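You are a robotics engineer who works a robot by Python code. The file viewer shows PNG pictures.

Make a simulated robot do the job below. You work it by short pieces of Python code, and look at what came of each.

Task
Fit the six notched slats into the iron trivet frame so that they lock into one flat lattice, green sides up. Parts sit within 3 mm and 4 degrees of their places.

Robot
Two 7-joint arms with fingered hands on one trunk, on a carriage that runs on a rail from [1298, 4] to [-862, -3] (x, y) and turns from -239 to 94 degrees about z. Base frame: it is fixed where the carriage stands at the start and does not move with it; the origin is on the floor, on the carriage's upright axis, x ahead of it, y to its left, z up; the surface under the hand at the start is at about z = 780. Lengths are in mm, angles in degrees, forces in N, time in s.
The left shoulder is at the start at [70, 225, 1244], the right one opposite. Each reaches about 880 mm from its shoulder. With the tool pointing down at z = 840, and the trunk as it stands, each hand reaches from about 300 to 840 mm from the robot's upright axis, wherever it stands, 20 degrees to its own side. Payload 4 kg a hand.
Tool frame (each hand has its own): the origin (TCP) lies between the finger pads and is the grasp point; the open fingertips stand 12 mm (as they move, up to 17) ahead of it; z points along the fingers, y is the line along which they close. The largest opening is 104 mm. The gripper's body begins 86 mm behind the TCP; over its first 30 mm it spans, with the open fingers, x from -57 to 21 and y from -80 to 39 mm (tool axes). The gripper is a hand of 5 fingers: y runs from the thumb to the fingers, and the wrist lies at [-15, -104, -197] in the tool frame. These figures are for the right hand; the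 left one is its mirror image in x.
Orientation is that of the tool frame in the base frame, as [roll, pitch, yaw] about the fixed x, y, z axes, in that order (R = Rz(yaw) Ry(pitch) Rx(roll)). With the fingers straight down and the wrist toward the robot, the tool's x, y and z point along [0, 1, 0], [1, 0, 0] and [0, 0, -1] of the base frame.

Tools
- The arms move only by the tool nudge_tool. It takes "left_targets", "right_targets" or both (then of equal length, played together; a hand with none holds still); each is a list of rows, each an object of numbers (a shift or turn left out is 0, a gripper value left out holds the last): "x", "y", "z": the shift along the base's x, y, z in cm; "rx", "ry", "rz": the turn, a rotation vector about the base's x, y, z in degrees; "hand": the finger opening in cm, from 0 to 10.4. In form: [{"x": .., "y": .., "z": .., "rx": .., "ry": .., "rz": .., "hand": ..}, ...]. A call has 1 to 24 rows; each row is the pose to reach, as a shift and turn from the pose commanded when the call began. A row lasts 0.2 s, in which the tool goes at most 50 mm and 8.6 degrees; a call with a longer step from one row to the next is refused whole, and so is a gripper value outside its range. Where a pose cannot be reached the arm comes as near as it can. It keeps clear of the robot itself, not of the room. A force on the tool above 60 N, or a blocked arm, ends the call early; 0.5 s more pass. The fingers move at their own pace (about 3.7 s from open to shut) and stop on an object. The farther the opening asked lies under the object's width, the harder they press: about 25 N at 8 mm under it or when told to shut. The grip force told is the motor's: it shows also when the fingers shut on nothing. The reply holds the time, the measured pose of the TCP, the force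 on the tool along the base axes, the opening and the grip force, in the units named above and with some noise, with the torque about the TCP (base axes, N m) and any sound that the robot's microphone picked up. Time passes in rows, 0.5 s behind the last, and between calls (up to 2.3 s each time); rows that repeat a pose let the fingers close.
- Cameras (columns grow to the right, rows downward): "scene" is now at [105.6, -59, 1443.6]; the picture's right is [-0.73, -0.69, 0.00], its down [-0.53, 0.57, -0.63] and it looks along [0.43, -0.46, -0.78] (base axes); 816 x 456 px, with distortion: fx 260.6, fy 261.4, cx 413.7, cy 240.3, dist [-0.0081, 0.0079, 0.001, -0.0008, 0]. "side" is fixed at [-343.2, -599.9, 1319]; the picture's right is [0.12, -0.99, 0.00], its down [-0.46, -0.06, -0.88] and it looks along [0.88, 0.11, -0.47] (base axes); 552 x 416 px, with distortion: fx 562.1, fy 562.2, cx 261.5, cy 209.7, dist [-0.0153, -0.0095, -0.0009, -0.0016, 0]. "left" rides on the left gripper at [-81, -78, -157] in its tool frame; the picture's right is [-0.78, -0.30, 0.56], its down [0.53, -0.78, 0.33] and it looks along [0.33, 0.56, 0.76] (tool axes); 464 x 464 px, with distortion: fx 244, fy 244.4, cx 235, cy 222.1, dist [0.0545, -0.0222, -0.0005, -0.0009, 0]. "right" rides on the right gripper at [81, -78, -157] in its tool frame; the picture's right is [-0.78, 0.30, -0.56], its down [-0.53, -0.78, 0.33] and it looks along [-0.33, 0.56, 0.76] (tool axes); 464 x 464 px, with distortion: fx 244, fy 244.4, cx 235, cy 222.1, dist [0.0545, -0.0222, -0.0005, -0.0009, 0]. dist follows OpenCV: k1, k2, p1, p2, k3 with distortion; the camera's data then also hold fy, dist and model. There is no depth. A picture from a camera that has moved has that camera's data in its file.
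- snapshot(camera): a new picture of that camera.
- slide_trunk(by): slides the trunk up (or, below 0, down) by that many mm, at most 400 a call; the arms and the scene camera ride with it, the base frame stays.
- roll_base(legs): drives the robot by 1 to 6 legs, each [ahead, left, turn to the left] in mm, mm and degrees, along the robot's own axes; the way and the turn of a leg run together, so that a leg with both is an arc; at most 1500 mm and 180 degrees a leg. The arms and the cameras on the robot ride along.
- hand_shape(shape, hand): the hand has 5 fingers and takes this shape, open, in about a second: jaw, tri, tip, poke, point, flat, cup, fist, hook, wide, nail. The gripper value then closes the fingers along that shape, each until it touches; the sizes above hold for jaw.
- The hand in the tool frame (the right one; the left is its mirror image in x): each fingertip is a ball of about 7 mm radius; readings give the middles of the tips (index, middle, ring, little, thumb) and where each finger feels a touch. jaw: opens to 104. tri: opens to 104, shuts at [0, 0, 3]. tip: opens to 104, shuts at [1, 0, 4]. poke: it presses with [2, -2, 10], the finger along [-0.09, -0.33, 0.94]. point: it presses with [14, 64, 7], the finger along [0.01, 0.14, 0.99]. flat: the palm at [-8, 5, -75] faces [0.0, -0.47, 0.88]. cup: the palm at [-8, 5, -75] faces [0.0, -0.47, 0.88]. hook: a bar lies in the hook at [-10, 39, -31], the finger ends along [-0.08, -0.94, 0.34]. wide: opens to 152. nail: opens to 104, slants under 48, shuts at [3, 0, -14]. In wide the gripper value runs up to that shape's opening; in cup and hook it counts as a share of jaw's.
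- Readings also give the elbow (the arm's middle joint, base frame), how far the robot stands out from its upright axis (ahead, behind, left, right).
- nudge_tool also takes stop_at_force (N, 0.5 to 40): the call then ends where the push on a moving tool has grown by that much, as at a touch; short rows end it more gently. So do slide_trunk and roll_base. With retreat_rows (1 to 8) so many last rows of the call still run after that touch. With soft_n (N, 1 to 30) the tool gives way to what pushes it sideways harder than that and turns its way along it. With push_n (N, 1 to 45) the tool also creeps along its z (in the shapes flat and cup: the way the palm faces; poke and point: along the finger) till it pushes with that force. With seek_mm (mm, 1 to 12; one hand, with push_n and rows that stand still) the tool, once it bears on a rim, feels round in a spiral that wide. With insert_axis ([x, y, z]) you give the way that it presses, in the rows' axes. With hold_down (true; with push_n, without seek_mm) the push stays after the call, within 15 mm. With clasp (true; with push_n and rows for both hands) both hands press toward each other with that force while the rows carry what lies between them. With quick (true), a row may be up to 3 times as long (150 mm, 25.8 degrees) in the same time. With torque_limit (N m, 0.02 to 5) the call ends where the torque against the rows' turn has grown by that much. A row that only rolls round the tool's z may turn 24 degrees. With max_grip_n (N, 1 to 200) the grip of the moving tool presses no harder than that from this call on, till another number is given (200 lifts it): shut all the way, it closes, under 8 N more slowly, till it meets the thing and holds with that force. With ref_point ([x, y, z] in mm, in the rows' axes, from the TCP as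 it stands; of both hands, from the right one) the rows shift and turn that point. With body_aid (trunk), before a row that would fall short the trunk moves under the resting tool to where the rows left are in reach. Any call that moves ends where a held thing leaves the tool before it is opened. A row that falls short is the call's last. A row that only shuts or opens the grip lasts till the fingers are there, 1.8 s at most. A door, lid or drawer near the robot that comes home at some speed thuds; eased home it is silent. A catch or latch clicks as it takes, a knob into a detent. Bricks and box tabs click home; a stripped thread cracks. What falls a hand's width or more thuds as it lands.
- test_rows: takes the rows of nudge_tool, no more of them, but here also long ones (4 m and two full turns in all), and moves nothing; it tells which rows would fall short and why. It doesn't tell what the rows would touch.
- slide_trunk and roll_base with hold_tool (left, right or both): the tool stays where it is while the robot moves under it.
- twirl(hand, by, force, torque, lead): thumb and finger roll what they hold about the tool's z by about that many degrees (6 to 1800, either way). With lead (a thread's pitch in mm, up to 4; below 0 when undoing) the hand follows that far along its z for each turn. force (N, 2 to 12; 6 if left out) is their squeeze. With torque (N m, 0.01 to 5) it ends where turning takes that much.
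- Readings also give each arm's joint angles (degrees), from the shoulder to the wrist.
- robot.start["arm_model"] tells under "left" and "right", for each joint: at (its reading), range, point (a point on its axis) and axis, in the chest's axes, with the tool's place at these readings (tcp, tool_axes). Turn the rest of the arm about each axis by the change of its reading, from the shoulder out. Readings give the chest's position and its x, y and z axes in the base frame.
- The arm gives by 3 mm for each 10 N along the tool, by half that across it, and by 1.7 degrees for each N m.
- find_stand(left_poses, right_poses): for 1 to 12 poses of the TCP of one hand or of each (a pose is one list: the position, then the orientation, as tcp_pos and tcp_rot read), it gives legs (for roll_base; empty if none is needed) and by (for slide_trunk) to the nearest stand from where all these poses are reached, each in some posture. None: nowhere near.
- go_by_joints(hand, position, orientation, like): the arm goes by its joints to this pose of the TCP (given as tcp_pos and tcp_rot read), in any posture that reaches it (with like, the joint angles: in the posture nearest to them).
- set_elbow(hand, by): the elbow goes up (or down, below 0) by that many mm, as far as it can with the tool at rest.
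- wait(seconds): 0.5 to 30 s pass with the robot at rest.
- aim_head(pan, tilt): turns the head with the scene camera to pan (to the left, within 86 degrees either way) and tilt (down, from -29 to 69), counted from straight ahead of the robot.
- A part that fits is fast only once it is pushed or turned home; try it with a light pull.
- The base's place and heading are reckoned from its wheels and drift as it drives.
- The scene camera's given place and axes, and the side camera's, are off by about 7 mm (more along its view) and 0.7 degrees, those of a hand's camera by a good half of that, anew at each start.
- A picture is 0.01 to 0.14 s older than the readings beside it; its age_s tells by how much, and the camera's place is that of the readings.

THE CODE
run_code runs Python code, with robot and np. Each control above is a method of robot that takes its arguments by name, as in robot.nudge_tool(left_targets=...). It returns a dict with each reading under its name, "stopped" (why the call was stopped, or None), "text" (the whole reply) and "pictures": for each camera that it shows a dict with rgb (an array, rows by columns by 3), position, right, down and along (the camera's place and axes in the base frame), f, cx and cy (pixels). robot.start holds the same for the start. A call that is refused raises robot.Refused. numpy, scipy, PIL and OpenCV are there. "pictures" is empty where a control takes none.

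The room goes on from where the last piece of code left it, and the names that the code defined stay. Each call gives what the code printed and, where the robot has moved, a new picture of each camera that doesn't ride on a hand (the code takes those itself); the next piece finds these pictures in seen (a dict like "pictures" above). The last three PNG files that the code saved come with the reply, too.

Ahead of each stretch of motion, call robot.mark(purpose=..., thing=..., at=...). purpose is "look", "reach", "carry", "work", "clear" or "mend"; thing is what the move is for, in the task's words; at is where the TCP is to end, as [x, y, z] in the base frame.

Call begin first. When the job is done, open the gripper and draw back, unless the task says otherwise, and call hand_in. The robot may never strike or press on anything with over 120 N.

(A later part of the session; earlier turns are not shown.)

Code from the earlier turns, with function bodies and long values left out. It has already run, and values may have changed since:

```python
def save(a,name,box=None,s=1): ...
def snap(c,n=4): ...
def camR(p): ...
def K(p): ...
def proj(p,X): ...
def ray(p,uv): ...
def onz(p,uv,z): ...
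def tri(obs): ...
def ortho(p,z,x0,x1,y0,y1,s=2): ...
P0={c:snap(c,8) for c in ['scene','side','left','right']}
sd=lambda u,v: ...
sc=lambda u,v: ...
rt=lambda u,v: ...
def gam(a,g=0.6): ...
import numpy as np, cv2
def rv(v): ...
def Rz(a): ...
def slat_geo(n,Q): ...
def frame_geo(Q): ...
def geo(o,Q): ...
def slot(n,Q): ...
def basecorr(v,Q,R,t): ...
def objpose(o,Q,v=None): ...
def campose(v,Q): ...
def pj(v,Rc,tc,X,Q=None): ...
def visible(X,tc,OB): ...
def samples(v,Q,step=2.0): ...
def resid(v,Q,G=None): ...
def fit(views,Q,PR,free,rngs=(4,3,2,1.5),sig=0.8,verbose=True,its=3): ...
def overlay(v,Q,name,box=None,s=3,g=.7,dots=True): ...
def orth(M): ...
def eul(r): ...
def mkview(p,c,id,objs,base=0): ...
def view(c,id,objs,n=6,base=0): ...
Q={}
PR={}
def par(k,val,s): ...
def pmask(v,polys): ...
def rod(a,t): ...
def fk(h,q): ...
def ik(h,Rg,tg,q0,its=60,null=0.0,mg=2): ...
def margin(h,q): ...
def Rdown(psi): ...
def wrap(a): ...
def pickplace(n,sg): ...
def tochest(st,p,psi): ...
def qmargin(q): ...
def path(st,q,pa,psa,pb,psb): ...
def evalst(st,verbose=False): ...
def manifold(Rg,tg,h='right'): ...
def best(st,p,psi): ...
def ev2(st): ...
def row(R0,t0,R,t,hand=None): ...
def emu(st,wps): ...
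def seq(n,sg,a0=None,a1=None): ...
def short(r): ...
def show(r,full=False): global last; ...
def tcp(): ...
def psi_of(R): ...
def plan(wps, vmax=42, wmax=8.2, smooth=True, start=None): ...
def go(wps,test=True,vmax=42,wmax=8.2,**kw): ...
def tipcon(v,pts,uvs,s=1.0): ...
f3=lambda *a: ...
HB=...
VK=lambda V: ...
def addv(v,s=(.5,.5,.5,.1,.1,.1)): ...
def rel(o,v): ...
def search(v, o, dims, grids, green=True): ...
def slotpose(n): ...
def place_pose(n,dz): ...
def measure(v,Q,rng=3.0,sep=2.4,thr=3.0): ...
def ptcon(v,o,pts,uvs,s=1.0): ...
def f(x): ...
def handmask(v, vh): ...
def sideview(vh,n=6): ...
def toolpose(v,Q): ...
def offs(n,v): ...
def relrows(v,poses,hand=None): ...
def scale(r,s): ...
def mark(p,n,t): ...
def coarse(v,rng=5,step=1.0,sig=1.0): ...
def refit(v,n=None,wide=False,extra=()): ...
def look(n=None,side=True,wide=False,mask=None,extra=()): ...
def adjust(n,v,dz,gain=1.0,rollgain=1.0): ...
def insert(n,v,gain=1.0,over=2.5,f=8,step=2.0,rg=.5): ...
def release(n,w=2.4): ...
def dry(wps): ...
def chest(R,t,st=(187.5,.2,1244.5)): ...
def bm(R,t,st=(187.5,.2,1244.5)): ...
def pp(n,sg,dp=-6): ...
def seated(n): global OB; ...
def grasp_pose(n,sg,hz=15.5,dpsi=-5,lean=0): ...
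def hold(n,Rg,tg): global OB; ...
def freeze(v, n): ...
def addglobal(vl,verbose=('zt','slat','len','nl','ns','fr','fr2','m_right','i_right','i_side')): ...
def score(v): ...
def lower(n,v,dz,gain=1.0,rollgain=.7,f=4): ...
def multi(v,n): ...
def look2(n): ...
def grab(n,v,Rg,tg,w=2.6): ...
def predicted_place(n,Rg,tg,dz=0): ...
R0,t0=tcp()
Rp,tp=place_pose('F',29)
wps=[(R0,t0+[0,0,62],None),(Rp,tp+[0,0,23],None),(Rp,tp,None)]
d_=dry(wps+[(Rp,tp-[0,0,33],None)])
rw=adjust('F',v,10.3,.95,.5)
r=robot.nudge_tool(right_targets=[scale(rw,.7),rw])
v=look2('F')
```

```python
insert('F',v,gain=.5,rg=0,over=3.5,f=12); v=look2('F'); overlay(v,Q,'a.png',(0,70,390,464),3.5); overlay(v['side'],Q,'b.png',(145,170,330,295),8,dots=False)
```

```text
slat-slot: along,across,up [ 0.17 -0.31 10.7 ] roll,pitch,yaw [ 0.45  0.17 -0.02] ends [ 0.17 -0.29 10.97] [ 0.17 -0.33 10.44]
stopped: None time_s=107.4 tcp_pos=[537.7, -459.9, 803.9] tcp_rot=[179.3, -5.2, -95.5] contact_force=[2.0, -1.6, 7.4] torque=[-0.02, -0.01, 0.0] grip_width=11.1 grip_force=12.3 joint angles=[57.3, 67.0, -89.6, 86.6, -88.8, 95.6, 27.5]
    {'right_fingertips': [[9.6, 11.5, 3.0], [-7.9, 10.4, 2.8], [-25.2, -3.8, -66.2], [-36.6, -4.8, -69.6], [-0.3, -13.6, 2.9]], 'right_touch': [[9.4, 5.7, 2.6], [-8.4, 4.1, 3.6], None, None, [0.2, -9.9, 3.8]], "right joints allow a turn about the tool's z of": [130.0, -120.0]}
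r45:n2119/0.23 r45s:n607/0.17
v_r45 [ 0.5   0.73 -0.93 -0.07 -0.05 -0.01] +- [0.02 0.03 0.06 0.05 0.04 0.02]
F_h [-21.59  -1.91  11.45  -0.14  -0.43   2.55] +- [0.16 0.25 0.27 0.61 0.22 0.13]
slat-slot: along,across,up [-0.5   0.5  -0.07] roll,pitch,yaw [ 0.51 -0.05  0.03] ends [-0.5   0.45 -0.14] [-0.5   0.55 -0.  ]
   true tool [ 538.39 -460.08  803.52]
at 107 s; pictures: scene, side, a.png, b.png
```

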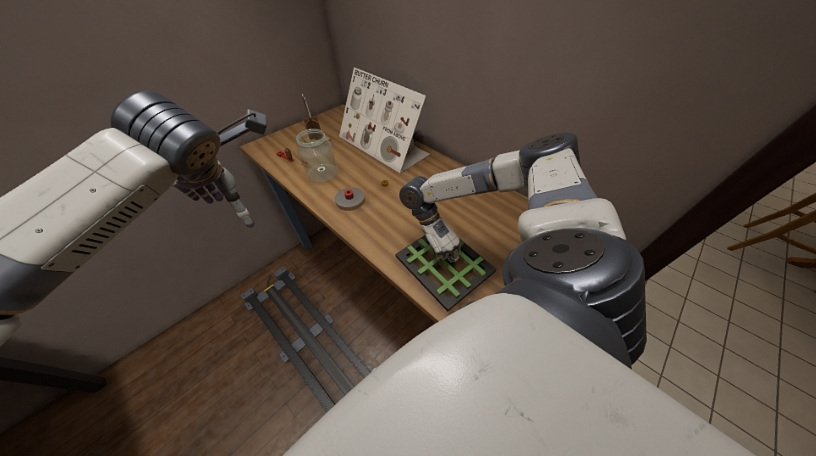

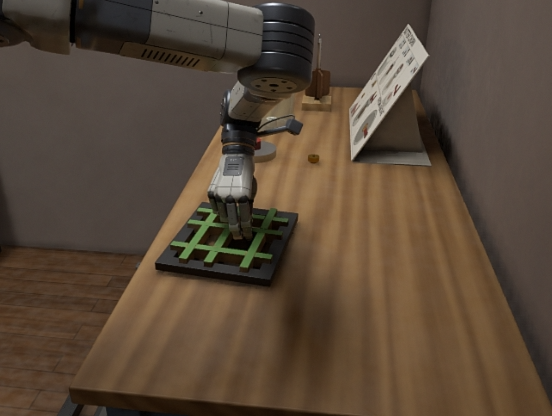

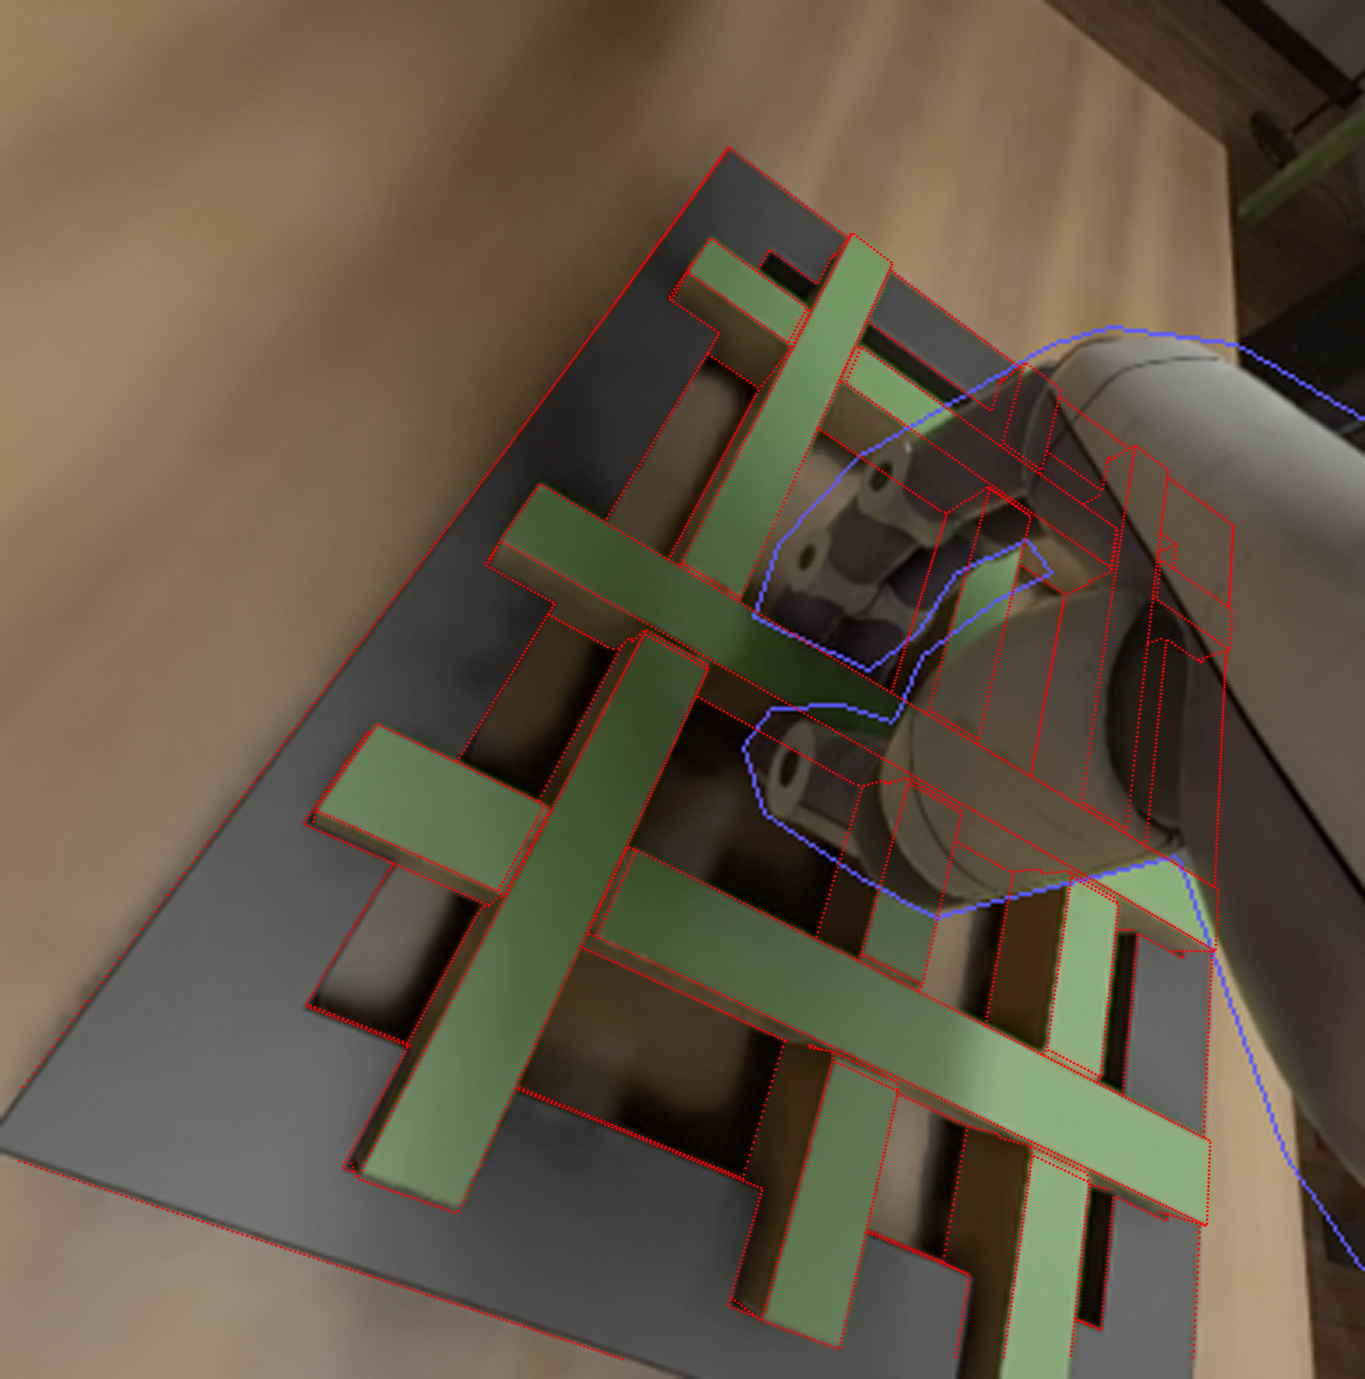

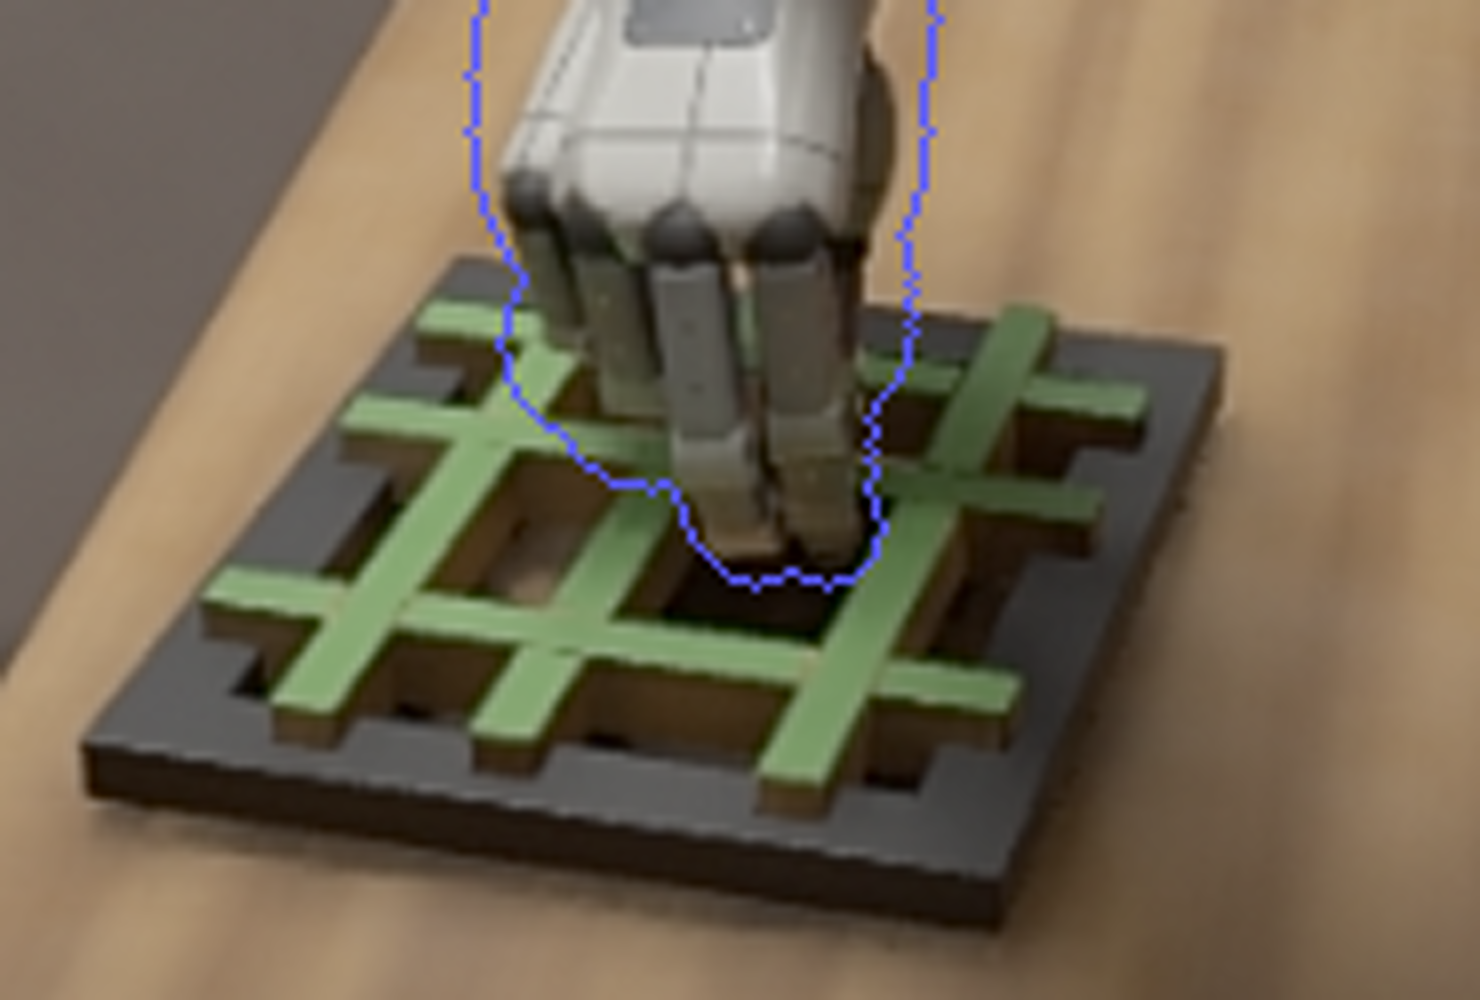

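```python
R0,t0=tcp(); te=t0+[0,-50,150]
wps=[(R0,t0+[0,0,20],None),(R0,t0+[0,0,70],5.0),(Rz(-10)@R0,te,5.0)]
d_=dry(wps); print(d_)
if d_[1]=='ok':
    release('F',2.1); mark('clear','F',te)
    r=go(wps)
    HW=[np.array(HB+[(620,1020),(595,930),(640,880),(742,885),(770,795),(855,740),(860,700),(815,705),(765,765),(715,760),(662,705),(690,600),(765,540)])/3]
    v=look(None,mask=HW)
    INS=[n+'_in' for n in 'ABCDEF']; f0=Q['frame'].copy()
    for k in INS: PR[k]=(np.zeros(6),[3,3,3,4,4,4])
    PR['v_'+v['id']]=(np.zeros(6),[2,2,2,.2,.2,.2])
    fit([v,v['side']],Q,PR,INS+['frame','v_'+v['id']],rngs=(3,2,1.5)); print('frame moved',Q['frame']-f0)
    v['mask']=None; v['side']['mask']=None
    overlay(v,Q,'a.png',None,3,dots=False); overlay(v['side'],Q,'b.png',(145,185,310,295),9,dots=False)
    save(np.hstack([P0['side']['rgb'],v['side']['p']['rgb']]),'c.png',None,1.4)
```

```text
(6, 'ok')
stopped: None time_s=110.0 tcp_pos=[538.2, -461.3, 803.7] tcp_rot=[179.2, -5.2, -95.5] contact_force=[0.0, 0.9, -0.6] torque=[0.0, -0.01, -0.02] grip_width=22.6 grip_force=0.1 joint angles=[57.3, 67.1, -89.6, 86.7, -88.7, 95.8, 27.4]
    {'right_mean force': [0.11, -0.39, 0.22], 'right_fingertips': [[9.1, 17.0, 4.1], [-9.5, 16.1, 3.1], [-24.1, -7.1, -59.0], [-36.0, -9.3, -63.8], [-0.3, -18.7, 3.2]], "right joints allow a turn about the tool's z of": [130.0, -130.0]}
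stopped: None time_s=111.8 tcp_pos=[537.3, -514.0, 953.3] tcp_rot=[179.6, -5.4, -105.7] contact_force=[0.5, 0.0, 0.0] torque=[0.01, -0.01, -0.01] grip_width=50.0 grip_force=0.0 joint angles=[68.0, 79.4, -80.5, 90.6, -80.8, 113.2, 30.5]
    {'right_fingertips': [[9.1, 32.0, 3.9], [-9.0, 32.6, 3.8], [-25.6, -7.0, -56.6], [-36.6, -8.0, -62.1], [0.4, -32.8, 3.2]], "right joints allow a turn about the tool's z of": [150.0, -200.0]}
   pose err [ 0.09 -3.35 -1.94] [-0.11 -0.48 -0.25]
r46:n992/0.21 r46s:n722/0.17
v_r46 [ 0.23  0.39  0.09 -0.07  0.15  0.12] +- [0.35 0.31 0.34 0.13 0.11 0.05]
r46:n990/0.15 r46s:n720/0.15
A_in [-0.78 -0.31  0.24  0.67  0.04 -0.03] +- [0.51 0.39 0.75 0.88 0.4  0.17]
B_in [-0.47 -0.36 -0.04  0.6   0.02  0.  ] +- [0.61 0.55 0.85 0.97 0.4  0.24]
C_in [-0.49  0.13  0.21  1.55 -0.06 -0.01] +- [0.56 0.73 0.83 1.34 0.41 0.3 ]
D_in [ 0.03  0.   -0.1  -0.97 -0.09 -0.09] +- [0.52 0.88 0.4  2.54 0.28 0.13]
E_in [-0.09 -0.3  -0.16 -0.51  0.07 -0.1 ] +- [0.77 0.41 0.25 1.03 0.22 0.23]
F_in [-0.44  0.14 -0.09 -0.63  0.05 -0.16] +- [0.63 0.7  0.47 1.38 0.38 0.53]
frame [ 527.03 -437.26   -7.09] +- [0.25 0.18 0.12]
v_r46 [-0.2   0.23 -0.07 -0.01  0.02  0.03] +- [0.56 0.4  0.48 0.15 0.14 0.12]
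frame moved [0.15 0.24 0.03]
at 112 s; pictures: scene, side, a.png, b.png, c.png
```

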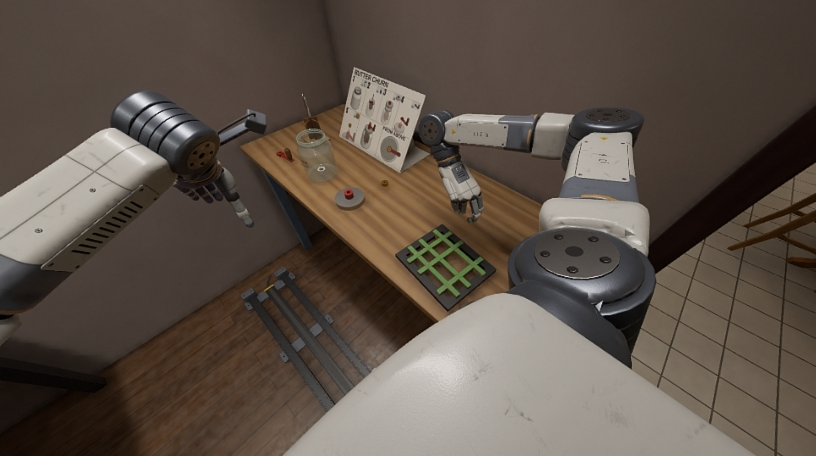

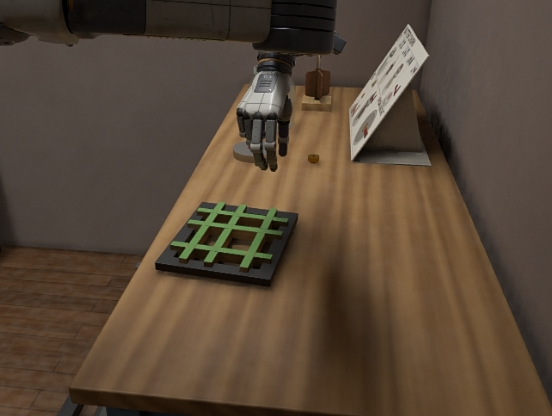

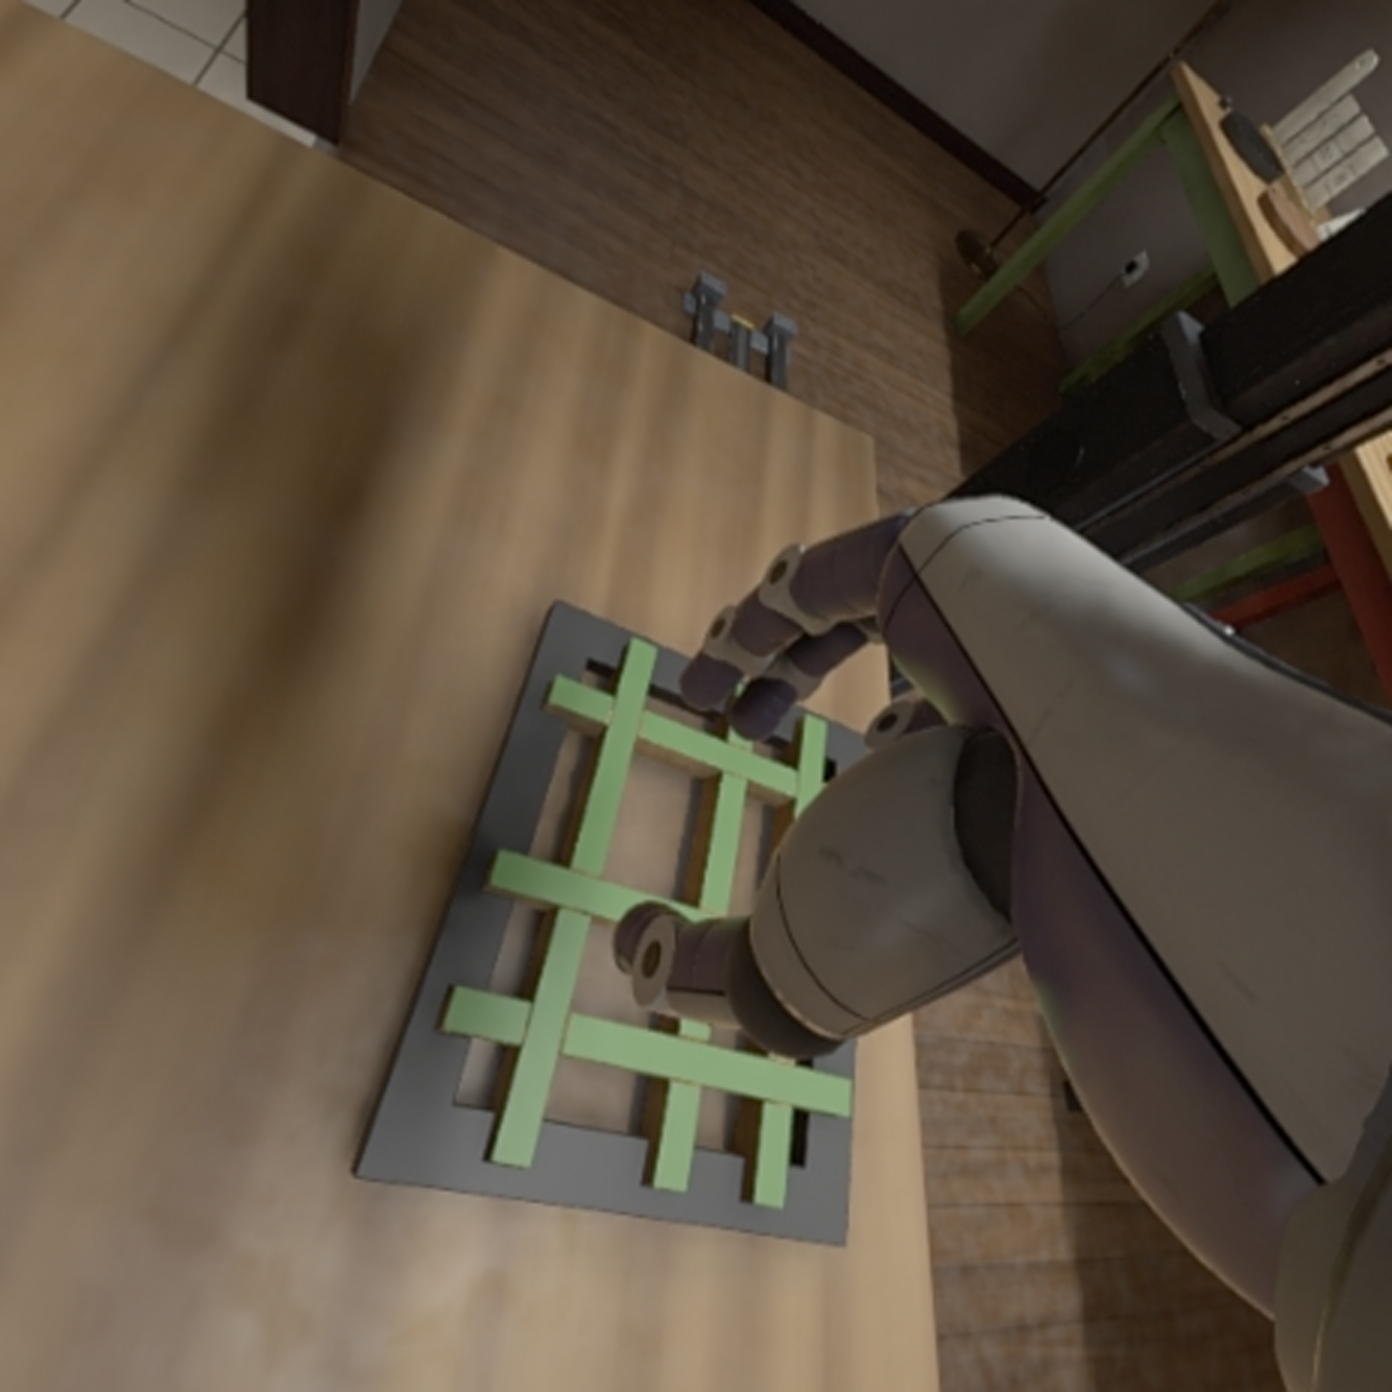

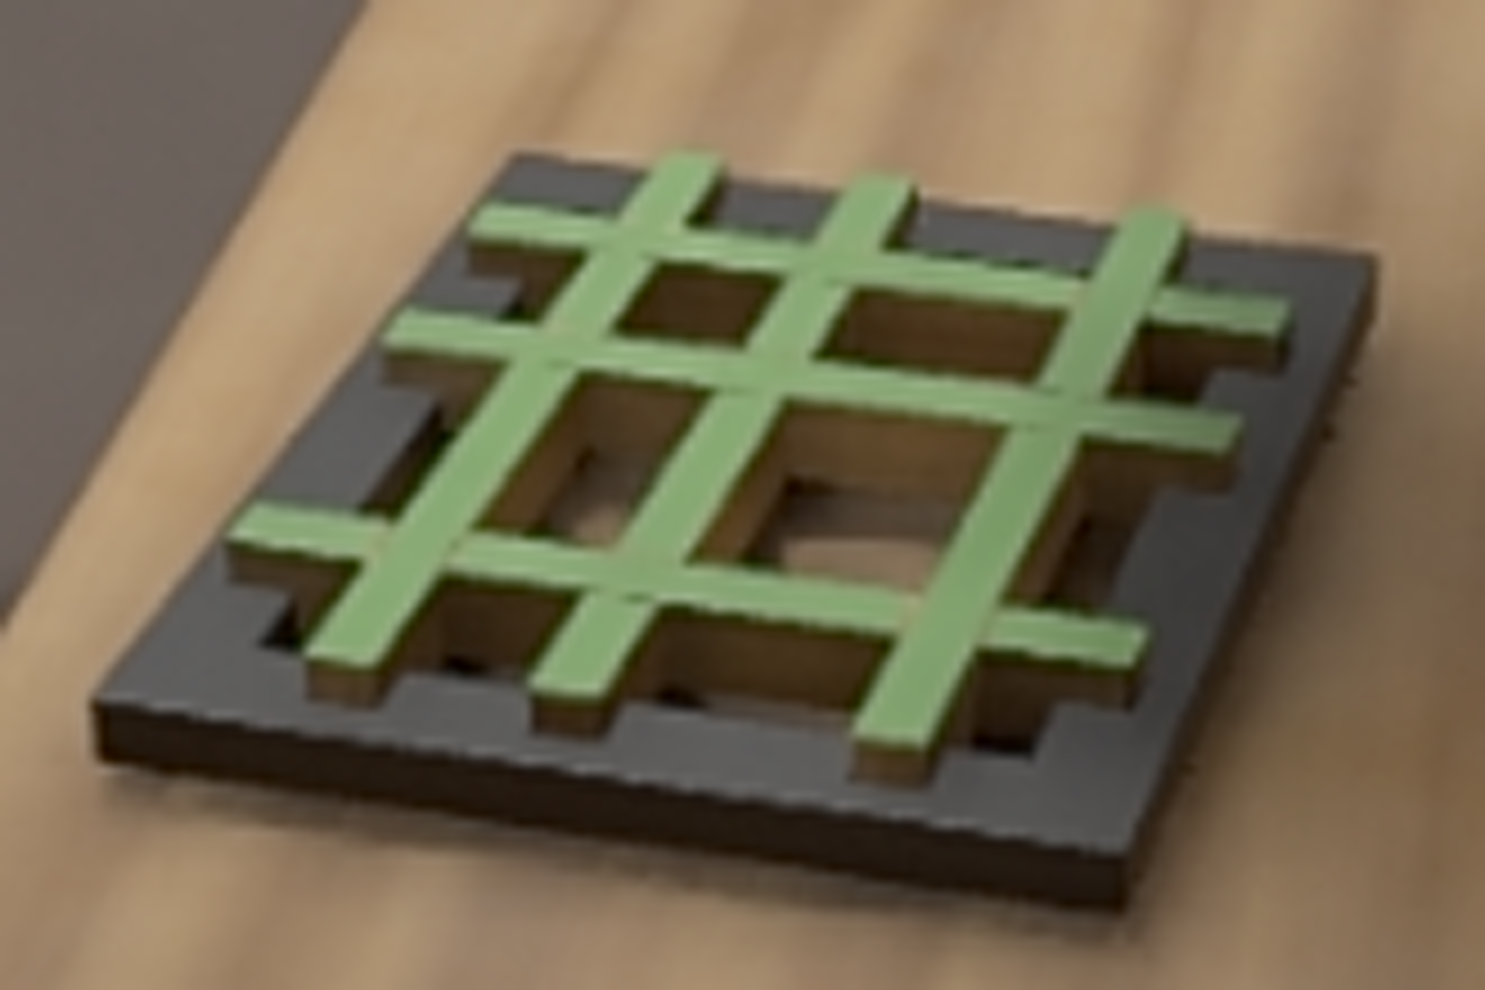

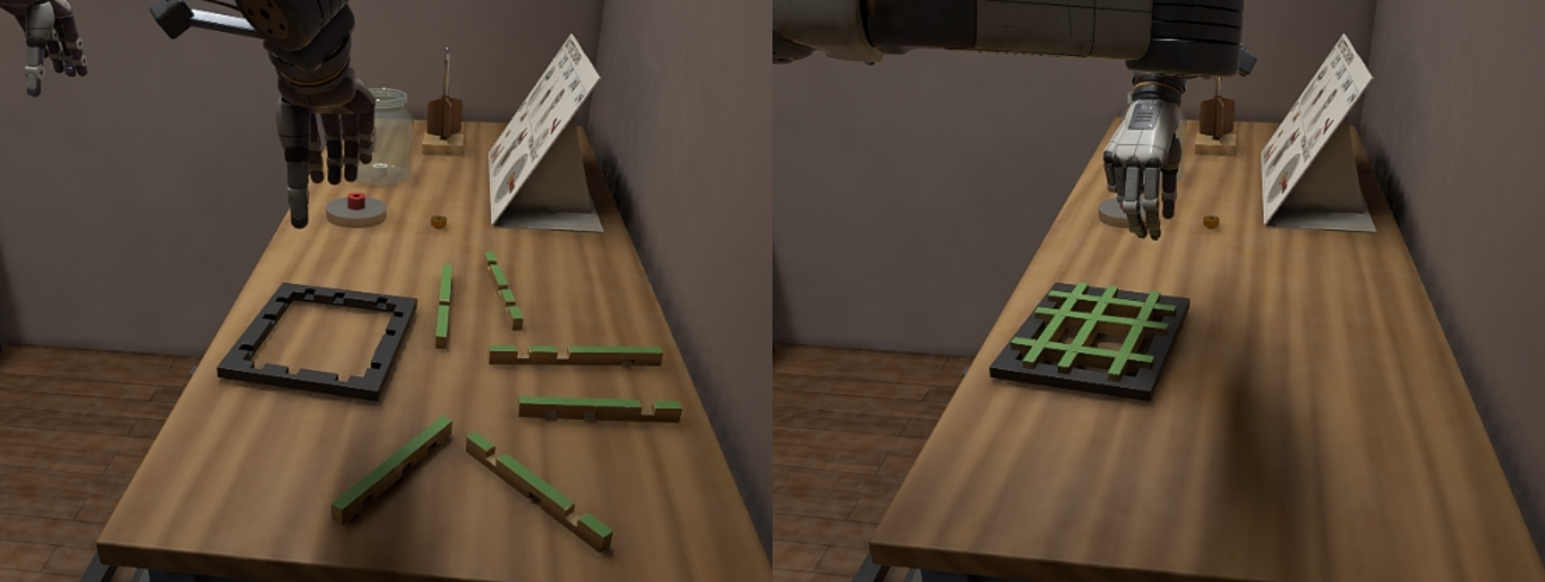

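Request:
hand_in()

```text
Handed in.
```

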